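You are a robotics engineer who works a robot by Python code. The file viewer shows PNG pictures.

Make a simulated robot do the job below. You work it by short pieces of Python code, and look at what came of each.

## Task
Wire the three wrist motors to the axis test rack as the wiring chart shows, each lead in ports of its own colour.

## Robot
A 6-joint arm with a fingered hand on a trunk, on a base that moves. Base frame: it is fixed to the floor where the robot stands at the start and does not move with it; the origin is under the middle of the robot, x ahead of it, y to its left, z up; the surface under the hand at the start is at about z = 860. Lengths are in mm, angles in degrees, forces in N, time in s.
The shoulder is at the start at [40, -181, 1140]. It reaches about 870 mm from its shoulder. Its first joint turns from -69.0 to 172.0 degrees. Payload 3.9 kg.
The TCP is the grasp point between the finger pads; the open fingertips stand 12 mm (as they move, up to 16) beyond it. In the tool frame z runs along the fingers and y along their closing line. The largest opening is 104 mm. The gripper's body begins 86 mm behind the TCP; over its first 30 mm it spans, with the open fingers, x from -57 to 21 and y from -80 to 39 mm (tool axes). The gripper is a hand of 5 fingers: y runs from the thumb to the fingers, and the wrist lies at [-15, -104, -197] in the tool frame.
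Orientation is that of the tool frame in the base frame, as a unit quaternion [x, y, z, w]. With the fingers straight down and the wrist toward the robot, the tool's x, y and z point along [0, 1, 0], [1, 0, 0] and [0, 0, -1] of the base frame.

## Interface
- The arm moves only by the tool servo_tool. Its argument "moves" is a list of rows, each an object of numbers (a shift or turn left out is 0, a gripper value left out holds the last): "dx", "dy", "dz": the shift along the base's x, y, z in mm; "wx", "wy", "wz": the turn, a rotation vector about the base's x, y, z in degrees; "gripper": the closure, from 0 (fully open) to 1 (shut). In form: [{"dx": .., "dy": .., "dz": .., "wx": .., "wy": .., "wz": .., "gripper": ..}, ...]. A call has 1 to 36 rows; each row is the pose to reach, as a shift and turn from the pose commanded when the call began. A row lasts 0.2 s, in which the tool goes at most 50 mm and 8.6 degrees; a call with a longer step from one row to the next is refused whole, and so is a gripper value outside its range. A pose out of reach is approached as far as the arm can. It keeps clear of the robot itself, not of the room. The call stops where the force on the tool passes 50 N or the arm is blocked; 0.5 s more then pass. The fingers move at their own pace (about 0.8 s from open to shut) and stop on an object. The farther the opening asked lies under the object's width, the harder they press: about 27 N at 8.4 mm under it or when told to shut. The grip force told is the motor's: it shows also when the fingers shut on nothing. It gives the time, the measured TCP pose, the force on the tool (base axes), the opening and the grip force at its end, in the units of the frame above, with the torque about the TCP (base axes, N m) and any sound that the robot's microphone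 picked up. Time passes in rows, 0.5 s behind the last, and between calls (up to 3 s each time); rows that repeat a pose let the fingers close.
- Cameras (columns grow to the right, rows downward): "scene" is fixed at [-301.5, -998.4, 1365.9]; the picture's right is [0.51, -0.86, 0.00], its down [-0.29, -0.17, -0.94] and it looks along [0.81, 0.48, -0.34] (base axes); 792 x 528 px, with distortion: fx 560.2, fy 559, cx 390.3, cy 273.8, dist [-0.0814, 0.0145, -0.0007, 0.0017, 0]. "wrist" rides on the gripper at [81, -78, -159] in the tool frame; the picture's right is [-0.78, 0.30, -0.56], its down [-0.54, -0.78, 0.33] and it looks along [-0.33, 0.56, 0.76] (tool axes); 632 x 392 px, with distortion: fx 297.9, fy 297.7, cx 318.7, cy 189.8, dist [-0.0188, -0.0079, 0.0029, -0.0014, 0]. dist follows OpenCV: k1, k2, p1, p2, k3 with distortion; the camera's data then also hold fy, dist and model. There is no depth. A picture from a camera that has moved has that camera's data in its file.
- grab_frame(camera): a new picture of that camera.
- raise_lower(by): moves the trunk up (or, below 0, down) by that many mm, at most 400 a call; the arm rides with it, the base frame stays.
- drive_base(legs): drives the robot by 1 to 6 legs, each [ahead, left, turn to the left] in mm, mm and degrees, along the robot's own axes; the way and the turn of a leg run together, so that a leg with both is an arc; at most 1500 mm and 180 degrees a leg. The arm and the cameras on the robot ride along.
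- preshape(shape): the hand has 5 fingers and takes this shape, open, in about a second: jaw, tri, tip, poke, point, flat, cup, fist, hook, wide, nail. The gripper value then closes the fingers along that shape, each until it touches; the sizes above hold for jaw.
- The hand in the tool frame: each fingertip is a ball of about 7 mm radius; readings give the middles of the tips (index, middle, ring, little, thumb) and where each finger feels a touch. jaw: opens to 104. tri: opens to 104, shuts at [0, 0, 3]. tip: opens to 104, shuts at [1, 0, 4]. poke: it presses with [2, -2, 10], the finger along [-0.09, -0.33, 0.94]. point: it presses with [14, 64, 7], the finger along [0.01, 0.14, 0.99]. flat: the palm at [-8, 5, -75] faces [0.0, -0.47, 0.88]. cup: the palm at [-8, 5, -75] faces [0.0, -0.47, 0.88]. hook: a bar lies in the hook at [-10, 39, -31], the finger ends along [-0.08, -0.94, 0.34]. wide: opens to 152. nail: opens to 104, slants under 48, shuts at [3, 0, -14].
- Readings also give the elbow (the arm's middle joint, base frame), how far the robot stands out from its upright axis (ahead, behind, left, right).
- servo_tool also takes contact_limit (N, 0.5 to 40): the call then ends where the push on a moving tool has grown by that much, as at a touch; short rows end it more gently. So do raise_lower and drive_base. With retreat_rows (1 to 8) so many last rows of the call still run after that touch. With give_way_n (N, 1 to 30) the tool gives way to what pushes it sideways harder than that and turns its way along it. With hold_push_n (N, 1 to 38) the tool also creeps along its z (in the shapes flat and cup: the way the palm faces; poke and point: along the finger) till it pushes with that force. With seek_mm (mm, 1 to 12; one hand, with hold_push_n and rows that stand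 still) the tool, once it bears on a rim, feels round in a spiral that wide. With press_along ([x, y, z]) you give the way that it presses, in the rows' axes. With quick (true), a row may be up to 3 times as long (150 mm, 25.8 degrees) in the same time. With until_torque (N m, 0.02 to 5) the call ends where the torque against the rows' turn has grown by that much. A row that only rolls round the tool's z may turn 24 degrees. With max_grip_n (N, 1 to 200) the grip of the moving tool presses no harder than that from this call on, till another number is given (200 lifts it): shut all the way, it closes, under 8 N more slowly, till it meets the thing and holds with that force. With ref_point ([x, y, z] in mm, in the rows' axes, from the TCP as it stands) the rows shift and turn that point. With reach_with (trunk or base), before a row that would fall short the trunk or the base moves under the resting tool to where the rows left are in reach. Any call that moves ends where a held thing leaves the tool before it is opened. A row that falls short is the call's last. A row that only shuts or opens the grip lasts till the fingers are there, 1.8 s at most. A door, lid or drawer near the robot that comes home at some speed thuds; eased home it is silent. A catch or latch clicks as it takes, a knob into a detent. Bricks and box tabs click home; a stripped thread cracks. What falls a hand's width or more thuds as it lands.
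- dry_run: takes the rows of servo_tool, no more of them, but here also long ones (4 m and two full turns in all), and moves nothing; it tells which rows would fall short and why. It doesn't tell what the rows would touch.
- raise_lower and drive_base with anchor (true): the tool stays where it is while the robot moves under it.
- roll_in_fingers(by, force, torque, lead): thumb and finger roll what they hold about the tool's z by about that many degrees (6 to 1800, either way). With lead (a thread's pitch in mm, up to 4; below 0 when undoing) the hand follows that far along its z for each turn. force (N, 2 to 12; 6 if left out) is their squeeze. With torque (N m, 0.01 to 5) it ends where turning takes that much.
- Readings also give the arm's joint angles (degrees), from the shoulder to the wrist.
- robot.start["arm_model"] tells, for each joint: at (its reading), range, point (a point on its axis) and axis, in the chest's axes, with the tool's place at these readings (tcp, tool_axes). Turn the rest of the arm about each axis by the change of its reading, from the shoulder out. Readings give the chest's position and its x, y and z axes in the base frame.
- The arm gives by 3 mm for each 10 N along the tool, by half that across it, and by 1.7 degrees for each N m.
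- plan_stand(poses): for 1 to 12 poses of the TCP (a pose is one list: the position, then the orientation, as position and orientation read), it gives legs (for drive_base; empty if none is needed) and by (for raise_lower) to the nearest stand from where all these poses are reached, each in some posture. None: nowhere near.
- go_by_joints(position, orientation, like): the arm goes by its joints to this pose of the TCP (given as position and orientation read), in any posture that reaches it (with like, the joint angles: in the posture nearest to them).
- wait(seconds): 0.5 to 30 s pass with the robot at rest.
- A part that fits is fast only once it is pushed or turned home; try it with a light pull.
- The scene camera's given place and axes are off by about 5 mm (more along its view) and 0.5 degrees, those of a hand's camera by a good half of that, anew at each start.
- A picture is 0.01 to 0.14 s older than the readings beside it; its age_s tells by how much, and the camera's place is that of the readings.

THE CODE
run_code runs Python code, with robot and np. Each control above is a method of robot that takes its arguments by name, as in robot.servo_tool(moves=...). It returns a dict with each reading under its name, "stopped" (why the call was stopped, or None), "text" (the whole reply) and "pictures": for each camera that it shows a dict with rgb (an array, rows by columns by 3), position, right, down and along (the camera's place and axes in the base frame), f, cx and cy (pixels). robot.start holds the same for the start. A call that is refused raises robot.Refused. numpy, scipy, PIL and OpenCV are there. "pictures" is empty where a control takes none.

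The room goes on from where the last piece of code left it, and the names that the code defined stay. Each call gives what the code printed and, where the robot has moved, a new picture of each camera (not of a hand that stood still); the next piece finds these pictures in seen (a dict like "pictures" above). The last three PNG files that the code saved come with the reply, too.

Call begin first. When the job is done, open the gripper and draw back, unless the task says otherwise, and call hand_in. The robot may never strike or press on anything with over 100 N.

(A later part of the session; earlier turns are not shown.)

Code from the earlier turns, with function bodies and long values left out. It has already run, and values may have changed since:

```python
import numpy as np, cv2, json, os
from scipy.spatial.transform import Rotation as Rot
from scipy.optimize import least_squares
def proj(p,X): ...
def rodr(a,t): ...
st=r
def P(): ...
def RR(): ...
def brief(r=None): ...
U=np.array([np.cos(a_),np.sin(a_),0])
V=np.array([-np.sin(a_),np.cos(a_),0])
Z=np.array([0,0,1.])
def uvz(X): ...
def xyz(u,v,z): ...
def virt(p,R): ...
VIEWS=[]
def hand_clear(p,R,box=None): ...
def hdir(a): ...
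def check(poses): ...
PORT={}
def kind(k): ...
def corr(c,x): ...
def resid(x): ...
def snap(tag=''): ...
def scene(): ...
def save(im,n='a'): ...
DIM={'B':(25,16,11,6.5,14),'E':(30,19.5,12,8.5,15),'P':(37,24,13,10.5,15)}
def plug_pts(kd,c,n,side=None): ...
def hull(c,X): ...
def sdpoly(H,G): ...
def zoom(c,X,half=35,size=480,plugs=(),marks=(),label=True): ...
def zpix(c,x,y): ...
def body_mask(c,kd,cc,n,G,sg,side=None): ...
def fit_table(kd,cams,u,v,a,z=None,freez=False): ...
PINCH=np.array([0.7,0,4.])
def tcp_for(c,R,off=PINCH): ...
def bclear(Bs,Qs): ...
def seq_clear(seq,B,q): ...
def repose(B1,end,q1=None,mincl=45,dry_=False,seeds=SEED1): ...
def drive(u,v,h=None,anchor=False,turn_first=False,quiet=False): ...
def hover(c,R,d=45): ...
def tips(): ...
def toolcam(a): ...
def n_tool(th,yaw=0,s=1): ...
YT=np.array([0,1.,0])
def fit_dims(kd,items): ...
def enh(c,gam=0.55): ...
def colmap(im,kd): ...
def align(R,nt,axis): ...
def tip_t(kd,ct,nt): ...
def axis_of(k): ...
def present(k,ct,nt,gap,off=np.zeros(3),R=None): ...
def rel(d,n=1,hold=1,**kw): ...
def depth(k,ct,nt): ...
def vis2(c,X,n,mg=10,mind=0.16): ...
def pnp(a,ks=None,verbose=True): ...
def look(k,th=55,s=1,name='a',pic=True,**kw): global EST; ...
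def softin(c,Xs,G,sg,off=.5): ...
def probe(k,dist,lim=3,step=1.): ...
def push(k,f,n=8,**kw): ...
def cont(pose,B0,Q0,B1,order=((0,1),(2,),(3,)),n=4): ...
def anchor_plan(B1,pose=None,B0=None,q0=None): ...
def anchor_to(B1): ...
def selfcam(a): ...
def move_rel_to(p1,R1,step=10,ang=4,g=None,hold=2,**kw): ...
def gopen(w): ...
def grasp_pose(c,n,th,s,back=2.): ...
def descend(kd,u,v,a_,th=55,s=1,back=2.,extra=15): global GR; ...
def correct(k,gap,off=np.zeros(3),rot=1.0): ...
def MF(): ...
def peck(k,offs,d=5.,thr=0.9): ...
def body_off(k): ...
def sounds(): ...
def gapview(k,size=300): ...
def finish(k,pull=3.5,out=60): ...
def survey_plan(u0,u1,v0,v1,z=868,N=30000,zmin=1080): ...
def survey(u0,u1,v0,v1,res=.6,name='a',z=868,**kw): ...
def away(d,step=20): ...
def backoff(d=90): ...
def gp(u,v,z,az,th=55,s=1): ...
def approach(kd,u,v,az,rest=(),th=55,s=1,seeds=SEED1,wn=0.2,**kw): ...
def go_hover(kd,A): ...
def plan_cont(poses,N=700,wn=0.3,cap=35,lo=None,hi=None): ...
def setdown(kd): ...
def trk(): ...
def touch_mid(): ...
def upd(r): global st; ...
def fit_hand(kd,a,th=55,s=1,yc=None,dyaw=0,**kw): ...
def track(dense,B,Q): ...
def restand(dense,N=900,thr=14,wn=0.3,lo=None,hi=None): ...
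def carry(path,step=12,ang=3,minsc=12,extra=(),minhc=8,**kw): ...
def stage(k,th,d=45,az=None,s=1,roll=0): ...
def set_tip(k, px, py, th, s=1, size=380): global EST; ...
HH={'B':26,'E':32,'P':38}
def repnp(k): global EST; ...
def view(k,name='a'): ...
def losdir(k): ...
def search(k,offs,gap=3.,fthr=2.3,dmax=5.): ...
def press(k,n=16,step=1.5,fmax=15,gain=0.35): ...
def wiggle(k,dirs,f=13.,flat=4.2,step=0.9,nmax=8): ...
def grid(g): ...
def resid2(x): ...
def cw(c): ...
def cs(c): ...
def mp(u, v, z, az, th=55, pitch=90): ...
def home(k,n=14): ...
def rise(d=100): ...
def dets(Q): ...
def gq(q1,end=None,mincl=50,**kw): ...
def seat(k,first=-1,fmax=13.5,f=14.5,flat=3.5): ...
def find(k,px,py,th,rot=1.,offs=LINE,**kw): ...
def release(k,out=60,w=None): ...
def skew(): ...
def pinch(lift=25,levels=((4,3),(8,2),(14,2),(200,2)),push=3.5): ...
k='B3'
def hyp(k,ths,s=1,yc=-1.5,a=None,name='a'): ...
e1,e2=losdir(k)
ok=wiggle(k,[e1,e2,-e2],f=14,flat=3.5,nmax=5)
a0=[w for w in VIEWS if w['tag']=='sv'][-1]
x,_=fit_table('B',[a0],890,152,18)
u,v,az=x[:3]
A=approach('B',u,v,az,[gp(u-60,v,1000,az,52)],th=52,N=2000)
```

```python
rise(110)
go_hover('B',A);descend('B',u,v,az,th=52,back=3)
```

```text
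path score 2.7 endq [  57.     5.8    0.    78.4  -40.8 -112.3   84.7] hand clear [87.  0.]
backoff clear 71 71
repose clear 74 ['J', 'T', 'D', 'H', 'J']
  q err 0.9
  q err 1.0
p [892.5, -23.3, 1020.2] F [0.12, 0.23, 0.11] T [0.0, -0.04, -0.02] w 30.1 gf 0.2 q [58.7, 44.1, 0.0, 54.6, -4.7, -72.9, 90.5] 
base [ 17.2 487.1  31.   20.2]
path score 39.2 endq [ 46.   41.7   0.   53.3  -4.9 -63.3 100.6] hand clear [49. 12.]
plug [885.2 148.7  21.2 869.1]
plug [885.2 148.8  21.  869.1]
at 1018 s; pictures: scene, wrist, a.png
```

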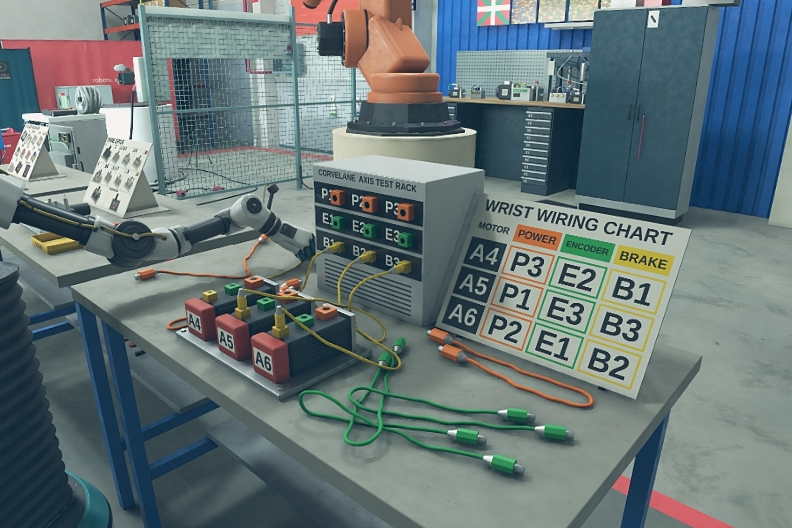

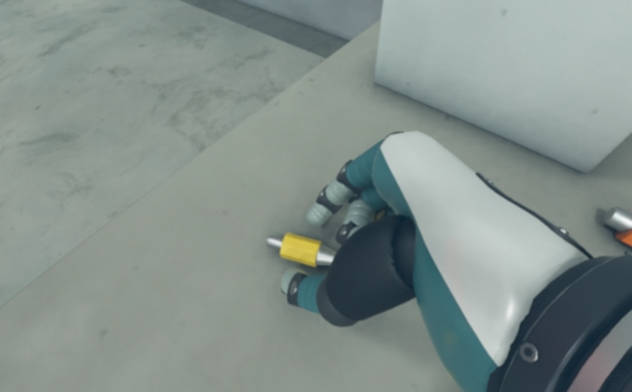

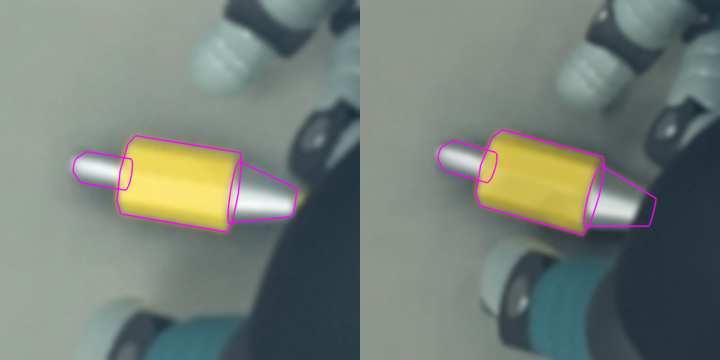

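```python
def pinch(lift=25,levels=((4,3),(8,2),(12,2)),top=24,push=3.5):
    kd,th,s=GR['kd'],GR['th'],GR['s'];p,R=grasp_pose(GR['c'],GR['n'],th,s,GR['back']);p[2]=P()[2]
    move_rel_to(p,R,step=3,ang=2,hold=1)
    rel(-18*Z,18,contact_limit=2.5);print('touch z',uvz(tips()[[0,4]])[:,2],[l for l in st['text'].split('\n') if l.startswith('touch')],st['force'])
    assert tips()[[0,4],2].min()<873.5
    kw=dict(hold_push_n=push,press_along=[0,0,-1])
    if kd=='P' or not push: rel((3 if kd=='P' else 1.5)*Z,1);kw={}
    else: upd(robot.servo_tool(moves=[{}]*3,**kw))
    for f,m in levels:
        upd(robot.servo_tool(moves=[{'gripper':1}]*m,max_grip_n=f,**kw));print(f,st['grip_width'],st['grasp_force'],round(P()[2],1),*skew())
    rel(3*Z,2,hold=0)
    for f in ((f+top)/2,top):
        upd(robot.servo_tool(moves=[{'gripper':1}],max_grip_n=f));print(f,st['grip_width'],st['grasp_force'],round(P()[2],1),*skew())
    rel(lift*Z,5,hold=2);print(*skew());brief()
    a=snap();x,(ct,nt),c=fit_hand(kd,a,th,s);print('in hand',x)
    e=enh(c,.8);save(np.hstack(GR['tiles'][1:]+[zoom(e,PINCH,HH[kd]+6,360),zoom(e,PINCH,HH[kd]+6,360,[(kd,ct,nt,YT)])]));GR['x']=x;GR['img']=a
pinch()
```

```text
touch z [868.6 871.3] ['touch: [[-4.8, 24.3, 11.4], -, -, -, -]'] [-0.1, -0.1, 3.4]
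4 11.4 3.9 871.8 [ 0.9 26.3  0.8] [ 0.8 -0.5  3.6]
8 11.1 7.5 871.7 [ 0.9 26.3  0.8] [ 0.8 -0.5  3.6]
12 9.1 12.3 871.7 [ 1.3 26.2  1.7] [ 0.5 -0.4  3.2]
18.0 10.3 7.9 872.3 [ 1.3 26.2  1.7] [ 0.5 -0.4  3.2]
24 11.0 10.7 872.5 [ 1.3 26.2  1.7] [ 0.5 -0.4  3.2]
[ 1.3 26.2  1.7] [ 0.5 -0.4  3.2]
p [891.9, -27.4, 898.7] F [0.23, 0.07, -0.44] T [0.02, -0.01, 0.0] w 10.9 gf 10.3 q [45.5, 44.5, 0.0, 50.8, 2.8, -57.6, 93.3] 
   > touch: [[0.8, 7.6, 3.4], -, -, -, [-0.2, -7.4, 2.6]]
in hand [ 3.3 -1.9  1.  52.  -4.8]
at 1029 s; pictures: scene, wrist, a.png
```

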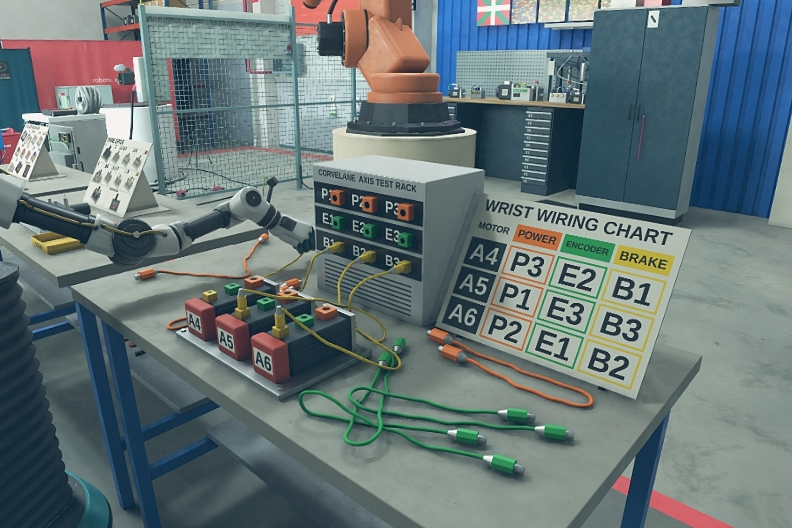

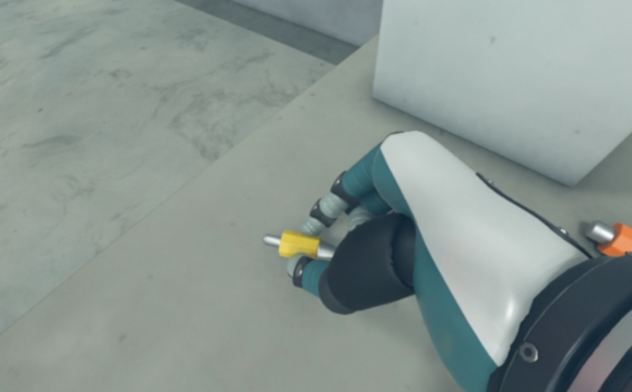

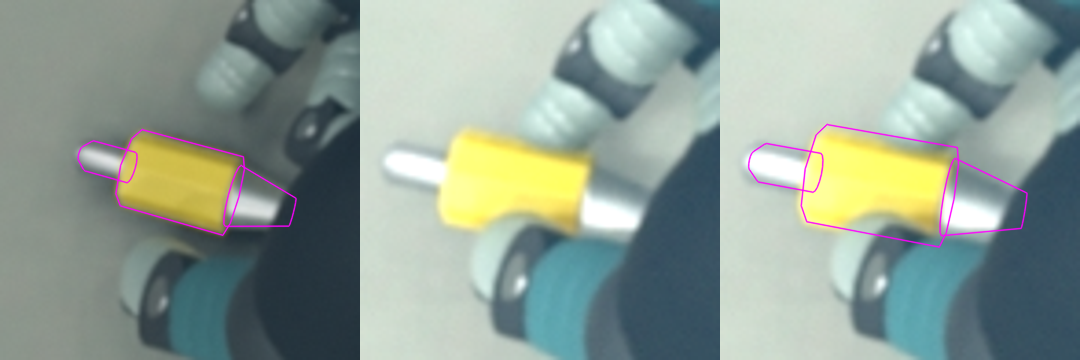

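```python
k='A4B'
from scipy.spatial.transform import Slerp
R0=gp(0,0,0,21,52)[1];R1=mp(0,0,0,138,54)[1]
sl=Slerp([0,1],Rot.from_matrix([R0,R1]))
def at(u,v,z,R): return tcp_for(xyz(u,v,z),R)
for t in (0,.25,.5,.75,1):
    R=sl(t).as_matrix();print(t,uvz(R@n_tool(52)),uvz(R[:,2]))
```

```text
0 [0.9 0.4 0. ] [ 0.6  0.2 -0.8]
0.25 [ 0.7  0.6 -0.3] [ 0.5  0.  -0.9]
0.5 [ 0.4  0.6 -0.6] [ 0.4 -0.2 -0.9]
0.75 [ 0.2  0.4 -0.9] [ 0.5 -0.4 -0.8]
1 [ 0. -0. -1.] [ 0.6 -0.5 -0.6]
at 1029 s; pictures: none, as the robot has not moved
```

```python
SR=lambda t:sl(t).as_matrix()
ok=carry([at(860,150,980,SR(.1)),at(790,140,1150,SR(.55)),at(720,110,1330,SR(.85))],extra=[at(560,40,1300,SR(1))],minsc=12);print(ok,MF(),*skew())
s=scene();save(zoom(enh(s,.8),xyz(650,-30,1080),280,800))
```

```text
restand [ 17.2 488.6  -0.2 171.1] covers 14 / 14 score 24.1
anchor score 21.1 1 ((0, 1), (2,), (3,)) [ 67.8   5.4   0.   23.6 -25.2 -32.7  37.8]
base [ 20.5 487.5   0.  169.8] drift [1.6 3.2 0.7] q [65.4, 5.2, 0.0, 29.6, -23.5, -36.4, 35.4] w 9.4
p [725.8, -31.1, 1334.3] F [-0.03, 0.08, -0.08] T [0.0, 0.0, 0.01] w 9.4 gf 10.7 q [69.7, 13.7, 0.0, 76.2, 10.0, -80.9, -49.8] 
   > touch: [[2.3, 7.8, 3.8], -, -, -, [1.0, -8.3, 2.7]]
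True [-0.   0.1 -0.1] [ 0.4 26.2  1.5] [ 1.8 -0.4  3.8]
at 1052 s; pictures: scene, wrist, a.png
```

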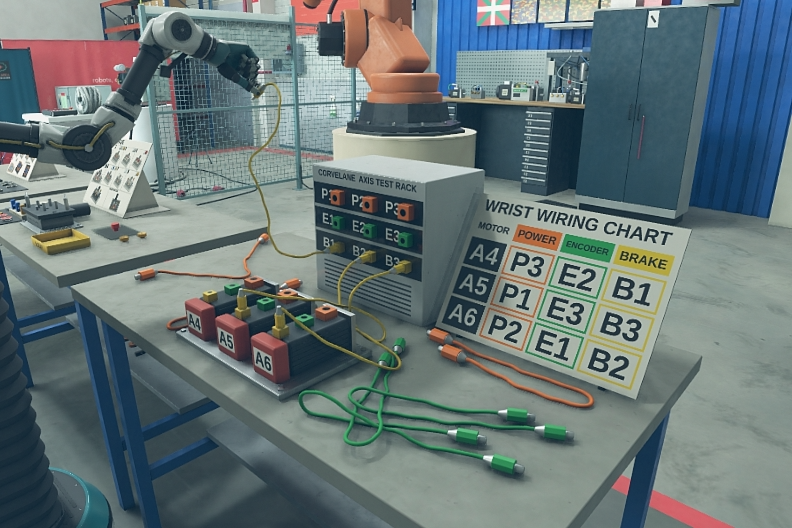

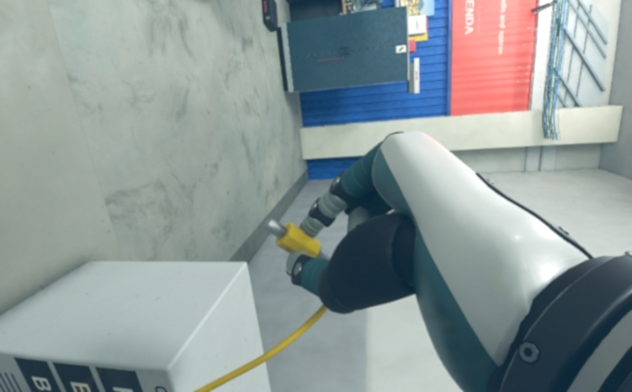

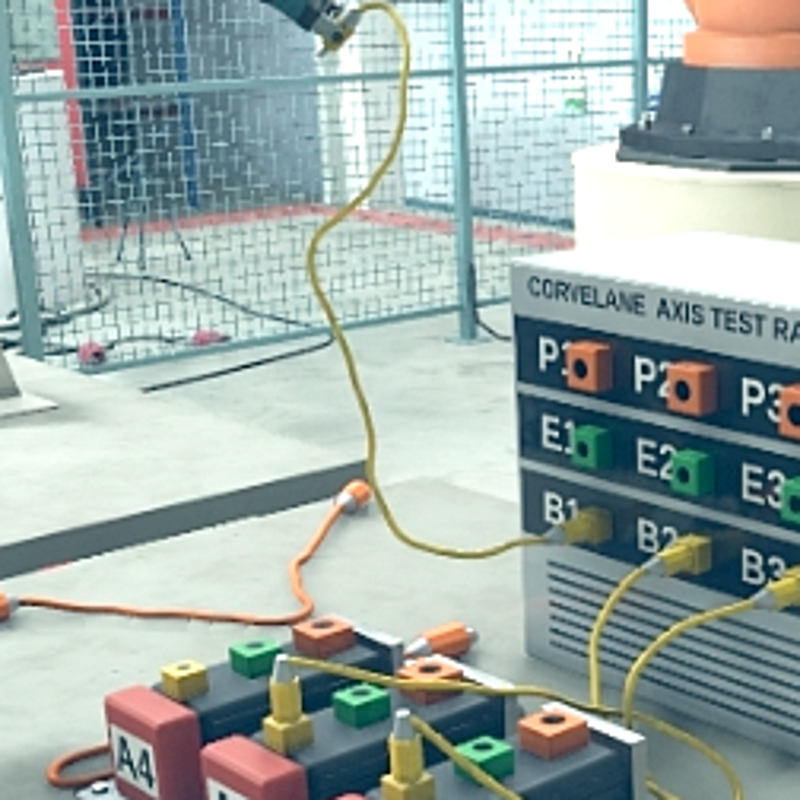

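```python
ok=carry([at(580,70,1280,SR(1)),at(470,0,1130,SR(1)),stage(k,64,60,138)],extra=[stage(k,70,20,138),stage(k,70,-20,138)],minsc=16,thr=22);print(ok,MF(),*skew())
look(k,th=80,pic=False);hyp(k,(75,90,105),yc=None)
```

```text
restand [ -3.5 634.1 -20.6 118.6] covers 13 / 13 score 32.2
anchor score 26.4 1 ((0, 1), (2,), (3,)) [ 86.   10.9   0.   48.2  29.  -75.4 -84.4]
base [ -5.3 635.5 -20.8 115.2] drift [ 0.1 -2.4  0.7] q [86.6, 10.3, 0.0, 48.4, 28.2, -76.0, -84.1] w 10.2
p [396.2, -168.3, 1049.6] F [-0.34, -0.06, -0.51] T [-0.01, 0.03, -0.01] w 10.2 gf 10.5 q [37.9, 45.7, 0.0, 72.1, 77.4, -53.8, -111.4] 
   > touch: [[0.8, 7.2, 3.9], -, -, -, [1.4, -9.0, 3.0]]
True [-0.3 -0.1 -0.5] [-0.5 24.9  0.4] [ 1.  -1.5  3.1]
pnp ['A4B', 'A4E', 'A4P', 'A5E', 'A5P'] shift uvz [1.  0.7 2.3] [-0.02, -0.03, -0.03] res 0.4
fit [ 0.8 -4.1  1.  80.1 25.1] tip-port uvz [ 2.1 10.5 67.9] axis err [-27.9   5.9   0. ]
75 [-1.2 -6.1  1.  75.2 40.5]
90 [-0.4 -4.9  1.  90.2 31.3]
105 [  0.6  -4.1   1.  105.2  20.6]
at 1078 s; pictures: scene, wrist, a.png
```

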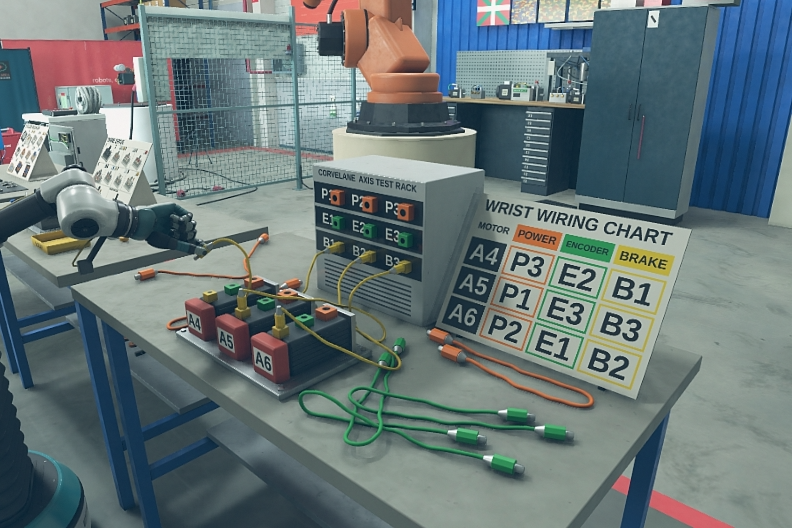

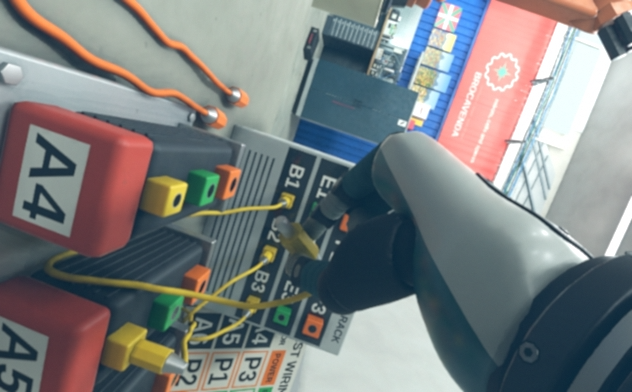

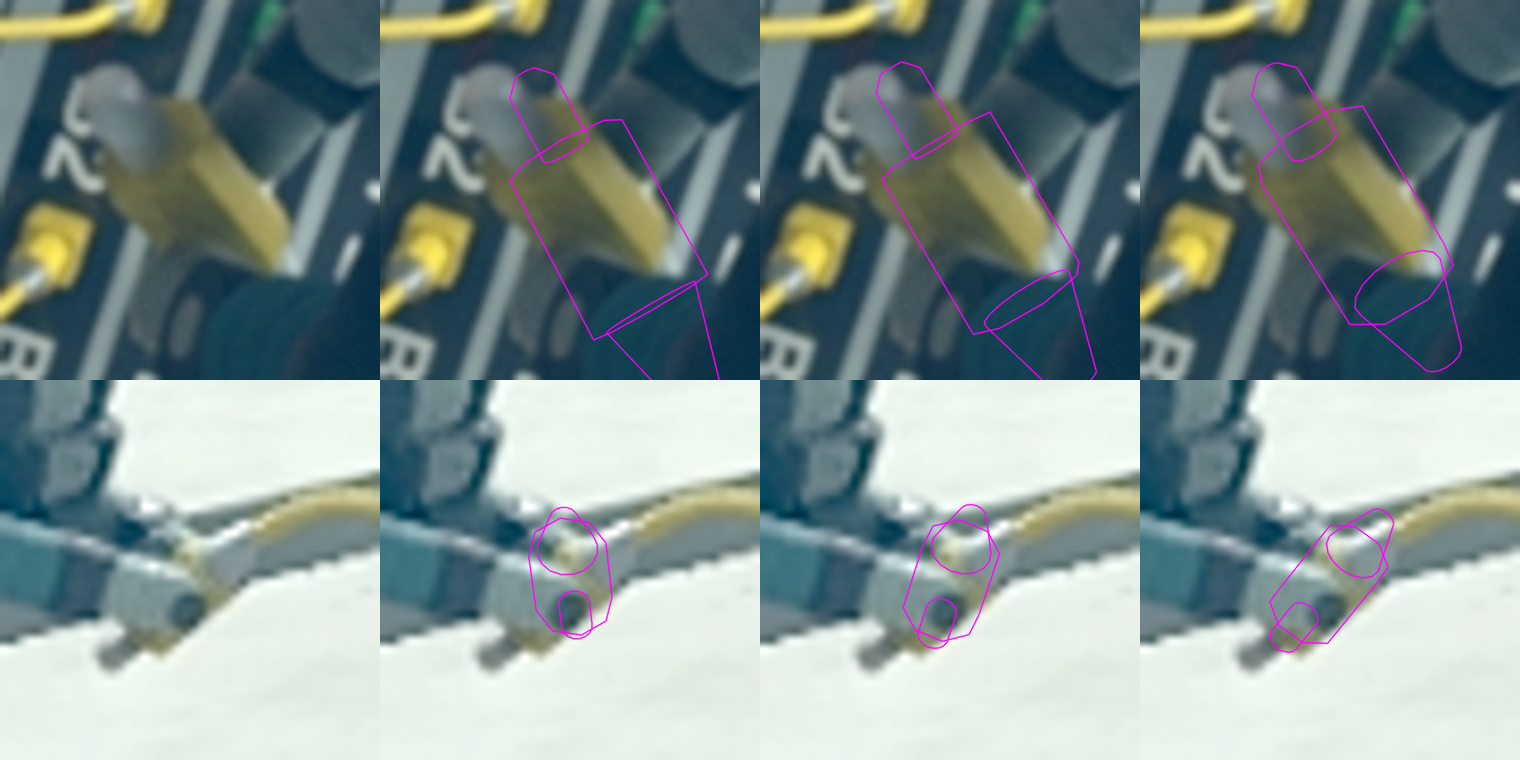

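```python
def ov(k,ct,nt,name='a',a=None,se=None):
    a=a or VIEWS[-1];p,R=EST[:2];kd=kind(k);se=se or enh(scene(),.6);h=HH[kd];c=enh(toolcam(a),.8);ctr=PINCH+n_tool(55,0,1)*5
    save(np.vstack([np.hstack([zoom(c,ctr,h,380),zoom(c,ctr,h,380,[(kd,ct,nt,YT)])]),np.hstack([zoom(se,p+R@PINCH,h+16,380),zoom(se,p+R@PINCH,h+16,380,[(kd,p+R@ct,R@nt,R[:,1])])])]),name)
def pose_in_hand(ax_,y,b_,th,yaw):
    n0=n_tool(th,0,1);b=np.cross(n0,YT);return np.array([0.8,y,3.5])+ax_*n0+b_*b,n_tool(th,yaw,1)
def two_view(k,wtip,stip,stail=None,wtail=None,x0=(2,-1.5,.9,110,0)):
    global EST
    a=VIEWS[-1];p,R=EST[:2];kd=kind(k);h=HH[kd];c=toolcam(a);zoom(c,PINCH+n_tool(55,0,1)*5,h,380);se=scene();zoom(se,p+R@PINCH,h+16,380)
    L=DIM[kd][0]/2+DIM[kd][2];Lt=DIM[kd][0]/2+DIM[kd][4]
    def res(x):
        ct,nt=pose_in_hand(*x[:5]);off=x[5:7];r=[(proj(c,ct+L*nt)[0]-zpix(c,*wtip))/.5]
        if wtail: r.append((proj(c,ct-DIM[kd][0]/2*nt)[0]-zpix(c,*wtail))/1.)
        if stip: r.append((proj(se,p+R@(ct+L*nt))[0]+off-zpix(se,*stip))/.4)
        if stail: r.append((proj(se,p+R@(ct-Lt*nt))[0]+off-zpix(se,*stail))/.5)
        r.append([(x[0]-x0[0])/2.5,(x[1]-x0[1])/1.,(x[2]-x0[2])/.7,(x[3]-x0[3])/40,(x[4]-x0[4])/8,off[0]/.8,off[1]/.8]);return np.concatenate(r)
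    s=least_squares(res,list(x0)+[0,0]);print('fit',s.x.round(1),'res',s.fun.round(1));EST=EST[:2]+pose_in_hand(*s.x[:5]);ov(k,*EST[2:])
two_view(k,(108,92),(104,281),(258,150))
```

```text
fit [  4.   -1.5   1.1 115.4   1.    0.1   0.5] res [ 0.   0.   0.  -0.2 -0.1 -0.2  0.8 -0.   0.3  0.1  0.1  0.1  0.6]
at 1078 s; pictures: a.png
```

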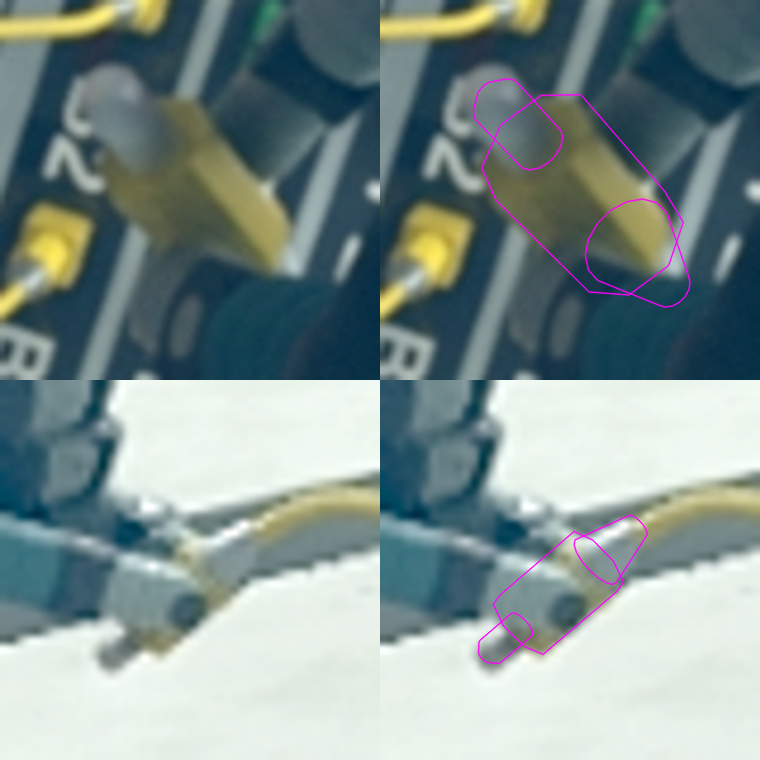

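```python
p,R,ct,nt=EST;tp=p+R@tip_t('B',ct,nt);d=PORT[k]+9*Z-tp;print(uvz(d),hand_clear(P()+d-10*Z,RR()),check([(P()+d-10*Z,RR())]))
rel(d,8,hold=2,contact_limit=3);print(st['stopped'],MF())
repnp(k);ov(k,*EST[2:]);view(k,'b')
```

```text
path score 27.7 endq [  46.5   39.6    0.    48.6   82.4  -52.7 -132.8] hand clear [14.  4.]
[ 15.9 -14.7 -62.5] (np.float64(13.585817381942494), 4) (np.float64(27.690333887899936), np.float64(13.585817381942494))
None [ 0.   0.1 -0.1]
tip-port [ 0.7 -0.3  5.5]
at 1081 s; pictures: scene, wrist, a.png, b.png
```

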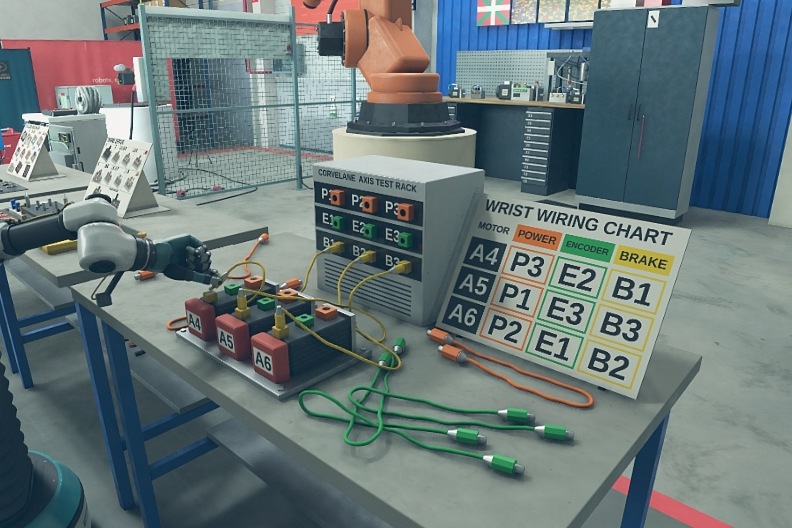

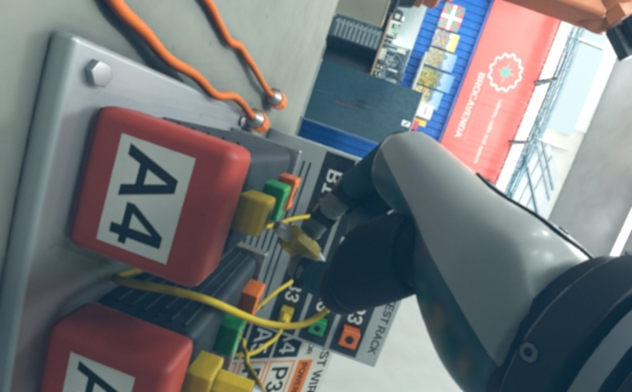

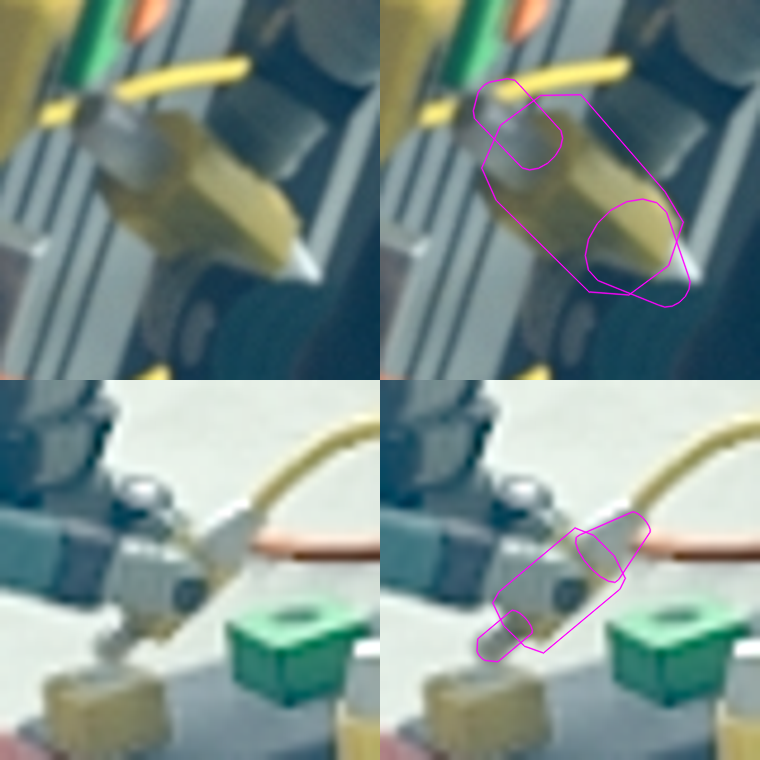

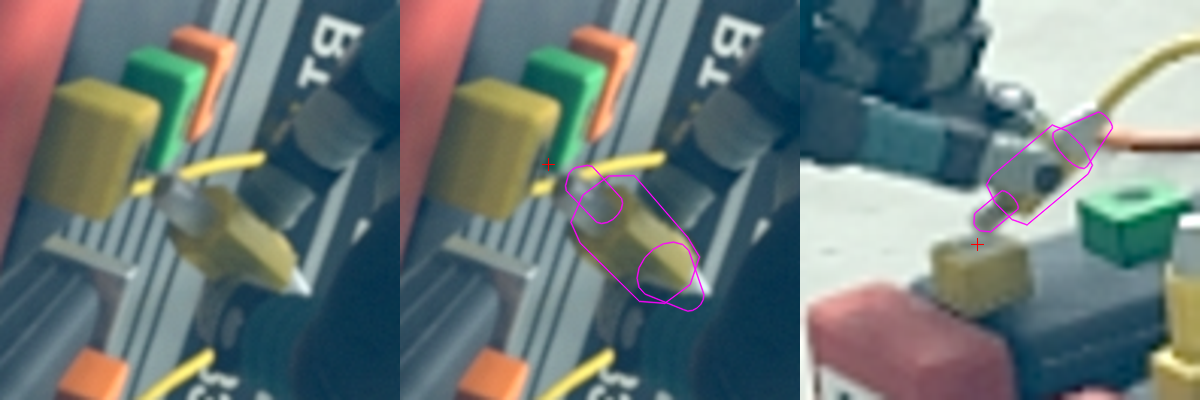

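```python
EST=(p+d,R)+EST[2:]
two_view(k,(93,113),(106,272),(262,130))
p,R,ct,nt=EST;print('tip-port',uvz(p+R@tip_t('B',ct,nt)-PORT[k]))
def block_pts(k,su=24,sv=24,h=15):
    ax=axis_of(k);e1=V.copy();e1-=ax*(e1@ax);e1/=np.linalg.norm(e1);e2=np.cross(ax,e1)
    return np.array([PORT[k]+a*su/2*e2+b*sv/2*e1+c*ax for c in(0,h) for a,b in((1,1),(1,-1),(-1,-1),(-1,1))])
def blockview(k,su,sv,h,name='b',half=40):
    p,R,ct,nt=EST;cv=enh(dict(virt(p,R),rgb=VIEWS[-1]['rgb']),.7);se=enh(scene(),.7);out=[]
    for c in(cv,se):
        im=zoom(c,PORT[k],half,600,[(kind(k),p+R@ct,R@nt,R[:,1])],marks=[PORT[k]]);x0,y0,s=c['zoom'];q=((proj(c,block_pts(k,su,sv,h))-[x0,y0]+.5)*s-.5).round().astype(int)
        for i,j in[(0,1),(1,2),(2,3),(3,0),(0,4),(1,5),(2,6),(3,7)]: cv2.line(im,tuple(map(int,q[i])),tuple(map(int,q[j])),(0,255,255),1,cv2.LINE_AA)
        out.append(im)
    save(np.hstack(out),name)
blockview(k,22,22,15)
```

```text
fit [  3.8  -1.8   1.1 113.1  -5.   -0.2  -1.1] res [ 0.4 -0.   0.1  0.9 -0.1 -0.2  0.7 -0.3  0.3  0.1 -0.6 -0.2 -1.4]
tip-port [-1.2 -2.8  8.3]
at 1081 s; pictures: a.png, b.png
```

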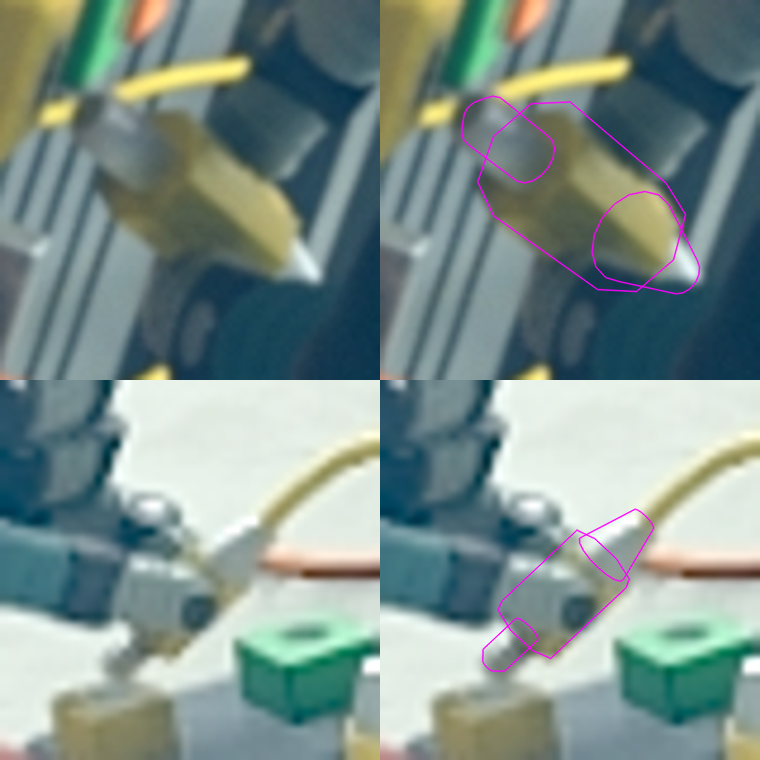

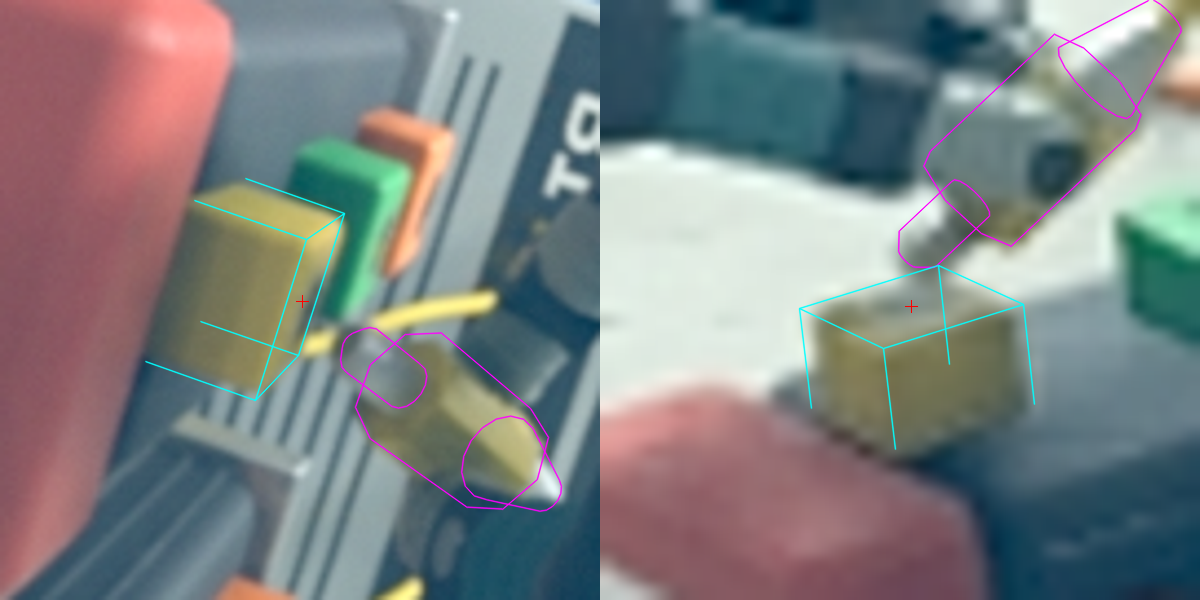

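```python
def dr(d,n=2,hold=2,**kw):
    global EST
    rel(d,n,hold=hold,**kw);EST=(EST[0]+np.array(d,float),)+EST[1:];return np.array(st.get('mean force',st['force']))
def tipoff(k):
    p,R,ct,nt=EST;return p+R@tip_t(kind(k),ct,nt)-PORT[k]
hb=hdir(138)
dr(-tipoff(k)+1.0*hb+4*Z,3)
for i in range(6):
    F=dr(-1.0*Z,1);print(uvz(tipoff(k)),uvz(F))
    if F[2]>1.2:break
snap();blockview(k,22,22,15)
```

```text
[-0.7  0.7  3. ] [-0.3  0.1  0.1]
[-0.7  0.7  2. ] [-0.1  0.5 -0.3]
[-0.7  0.7  1. ] [-0.5  0.1  0.5]
[-0.7  0.7  0. ] [ 0.4 -0.5  1.1]
[-0.7  0.7 -1. ] [ 0.2 -0.7  2.2]
at 1086 s; pictures: scene, wrist, b.png
```

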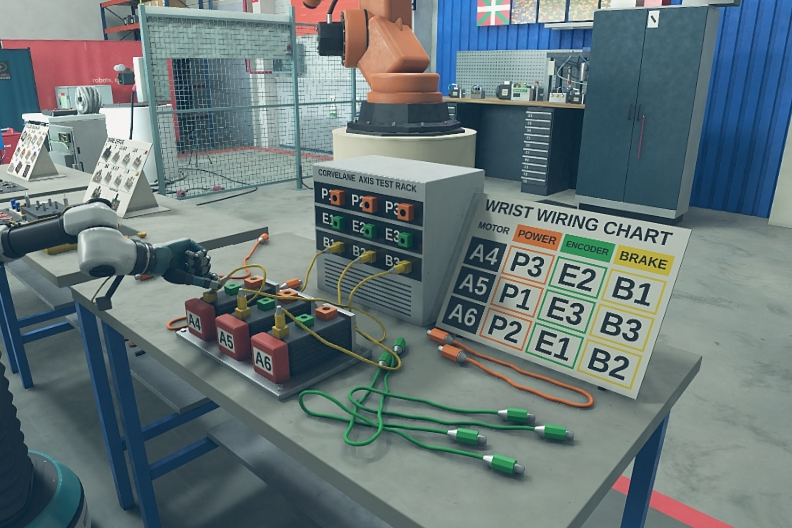

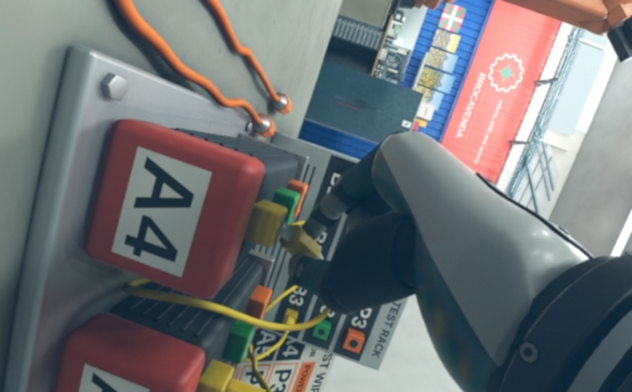

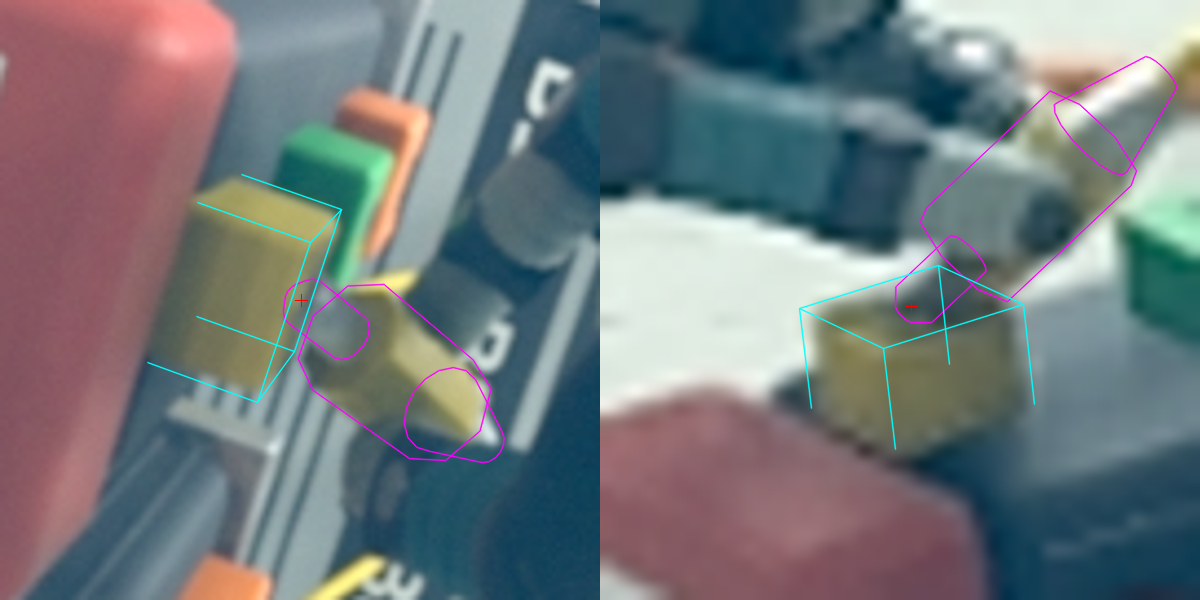

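```python
def swing(k,th1,step=5.,f=2.5):
    # pivot the plug about its tip to in-hand pitch th1; the hand only shifts
    global EST
    kd=kind(k);p,R,ct,nt=EST;th=np.degrees(np.arctan2(nt[0],nt[2]));n=max(1,int(np.ceil(abs(th1-th)/step)));dth=(th1-th)/n;c0=np.array([0.8,ct[1],3.5])
    for i in range(n):
        p,R,ct,nt=EST;Ry=rodr(YT,np.radians(dth));ct2,nt2=c0+Ry@(ct-c0),Ry@nt
        F=np.array(st.get('mean force',st['force']));nw=R@nt2;fa=-F@nw;fy=F@R[:,1]
        d=R@(tip_t(kd,ct,nt)-tip_t(kd,ct2,nt2))+nw*float(np.clip((f-fa)*0.4,-1,1))+R[:,1]*0.3*np.sign(fy)*max(0,abs(fy)-.5)
        EST=(p,R,ct2,nt2);F=dr(d,2,hold=2);th+=dth
        print('%.0f ax %.1f b %.1f y %.1f'%(th,-F@nw,F@np.cross(nw,R[:,1]),F@R[:,1]),uvz(tipoff(k)),sounds())
swing(k,85)
snap();blockview(k,22,22,15)
```

```text
108 ax 2.5 b 0.5 y 0.0 [-0.9  0.8 -1.1] []
104 ax 1.0 b 0.6 y -2.0 [-0.9  0.8 -1.2] []
99 ax 2.7 b 2.3 y -1.1 [-1.5  0.6 -1.7] []
94 ax 3.4 b 1.4 y 0.2 [-1.6  0.5 -1.7] []
90 ax 3.5 b 2.6 y -0.1 [-1.5  0.4 -1.4] []
85 ax 0.1 b 0.1 y 0.2 [-1.4  0.4 -1.1] []
at 1093 s; pictures: scene, wrist, b.png
```

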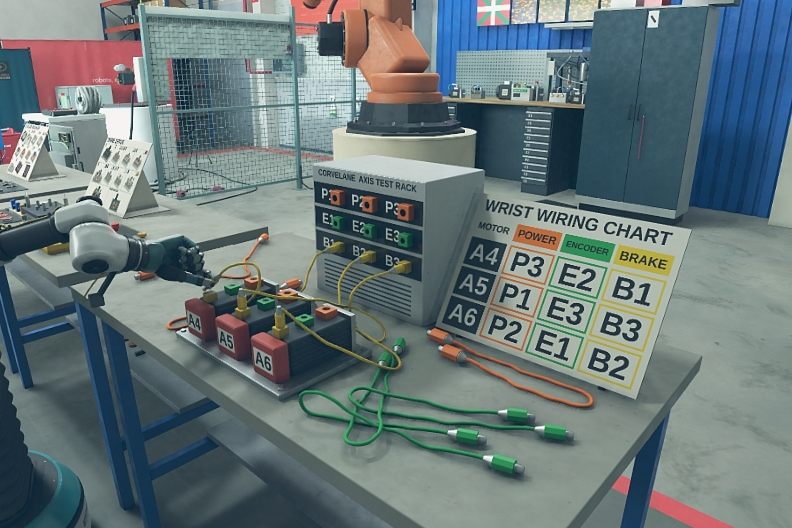

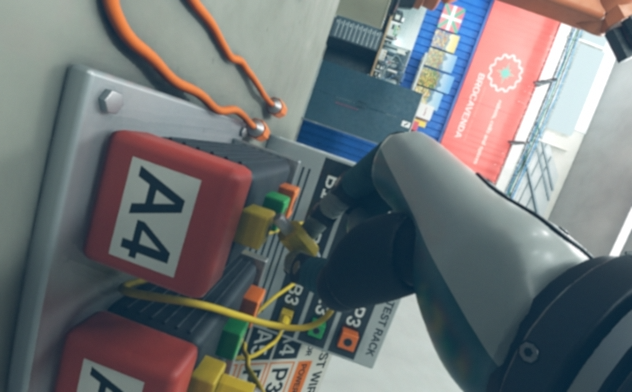

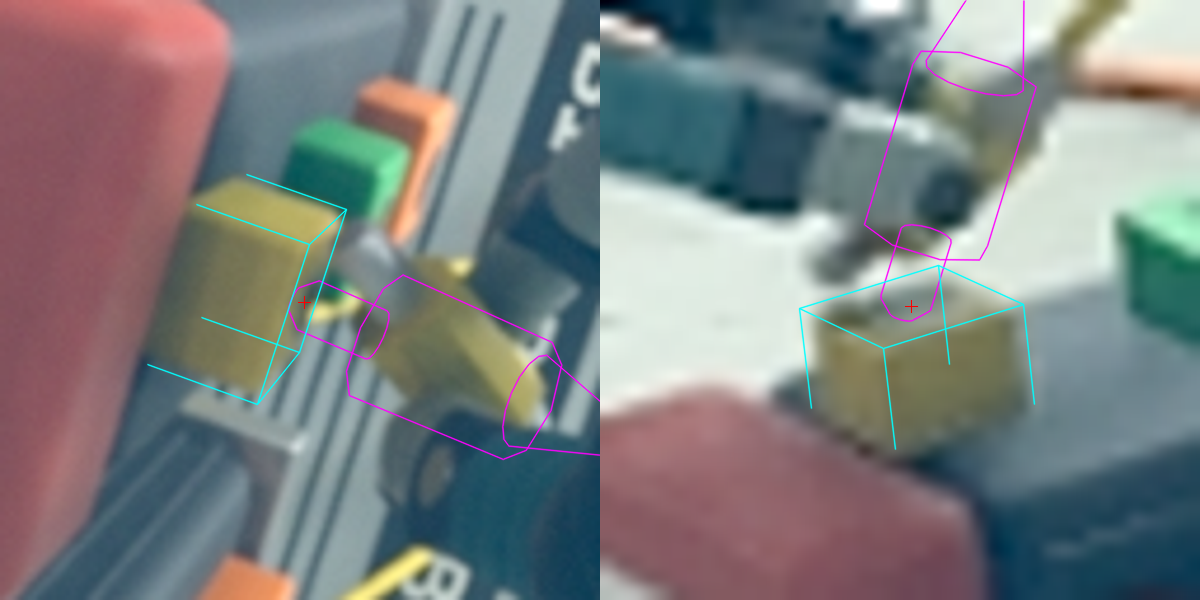

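```python
dr(3*Z,2);snap();EST=EST[:2]+pose_in_hand(3.8,-1.8,1.1,112,0);ov(k,*EST[2:]);print(*skew(),st['grasp_force'])
s=scene();save(zoom(enh(s,.8),xyz(520,-130,980),160,800),'b')
```

```text
[-0.4 23.7  1.6] [ 1.4 -1.   3.3] 10.7
at 1094 s; pictures: scene, wrist, a.png, b.png
```

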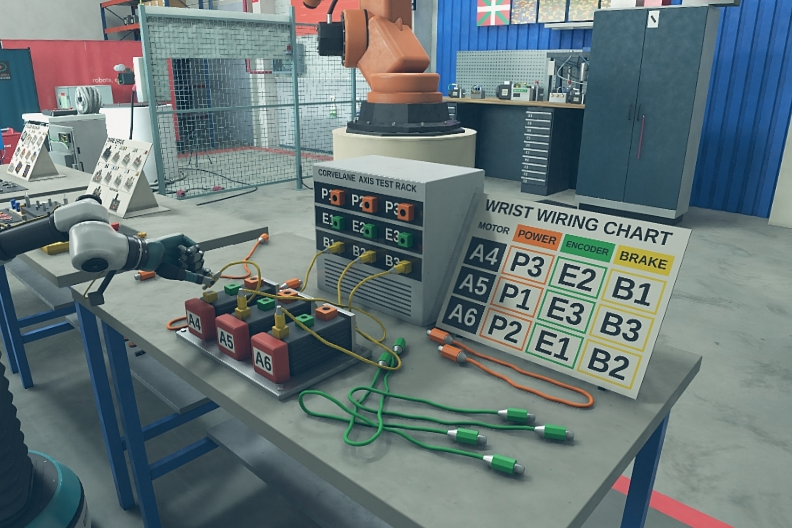

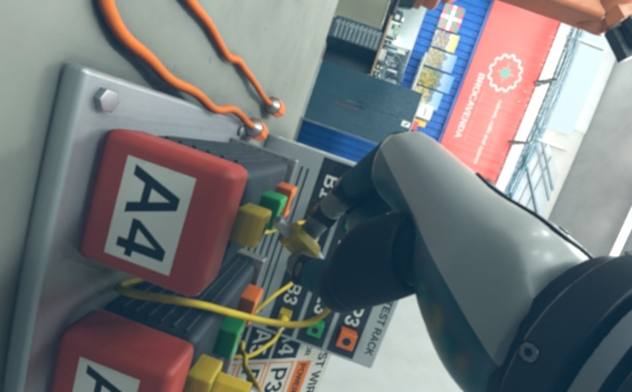

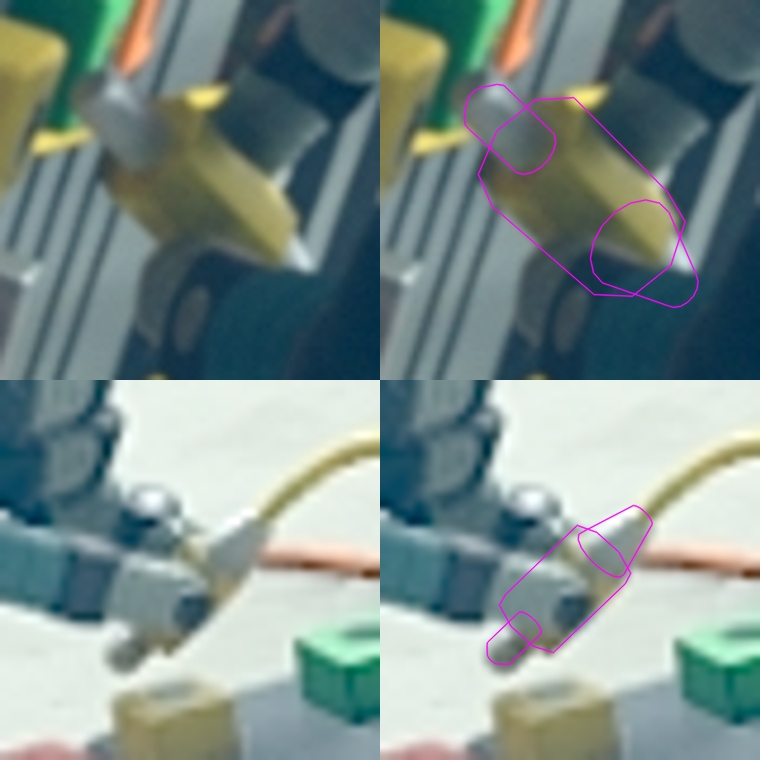

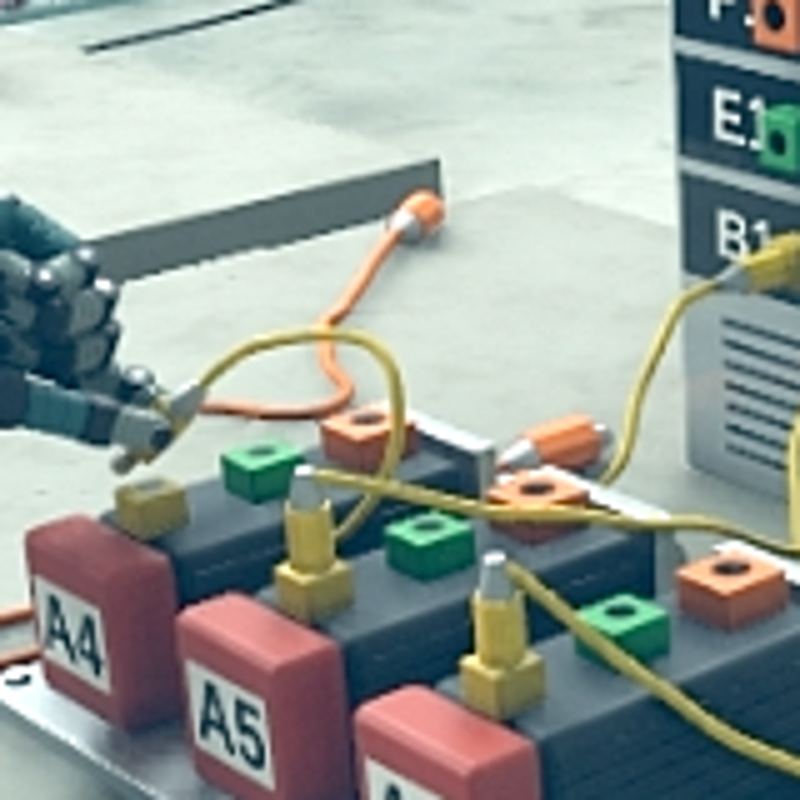

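```python
EST=EST[:2]+pose_in_hand(4.3,-1.8,1.1,112.5,-1)
dr(-tipoff(k)+0.7*hb+3*Z,4)
for i in range(8):
    F=dr(-1.0*Z,1);print(uvz(tipoff(k)),uvz(F))
    if F[2]>2.5:break
swing(k,90,step=3.5,f=6.5)
snap();blockview(k,22,22,15)
```

```text
[-0.5  0.5  2. ] [-0.1  0.4  0.3]
[-0.5  0.5  1. ] [ 0.1  0.9 -0.1]
[-0.5  0.5  0. ] [0.3 0.3 0.7]
[-0.5  0.5 -1. ] [-0.5  0.6  0.7]
[-0.5  0.5 -2. ] [-0.   0.5  1.7]
[-0.5  0.5 -3. ] [-0.1  0.2  1.8]
[-0.5  0.5 -4. ] [ 0.5 -0.   3. ]
109 ax 4.5 b 0.1 y 0.1 [-1.1  0.9 -4.7] []
106 ax 6.0 b 0.9 y 0.2 [-1.5  1.3 -5.3] []
103 ax 6.6 b 1.8 y 0.3 [-1.6  1.4 -5.5] []
100 ax 7.1 b 2.9 y 0.2 [-1.6  1.4 -5.5] []
96 ax 6.9 b 3.4 y 0.0 [-1.5  1.3 -5.3] []
93 ax 6.7 b 4.2 y 0.6 [-1.5  1.3 -5.2] []
90 ax 6.3 b 4.4 y 0.3 [-1.4  1.3 -5.3] []
at 1108 s; pictures: scene, wrist, b.png
```

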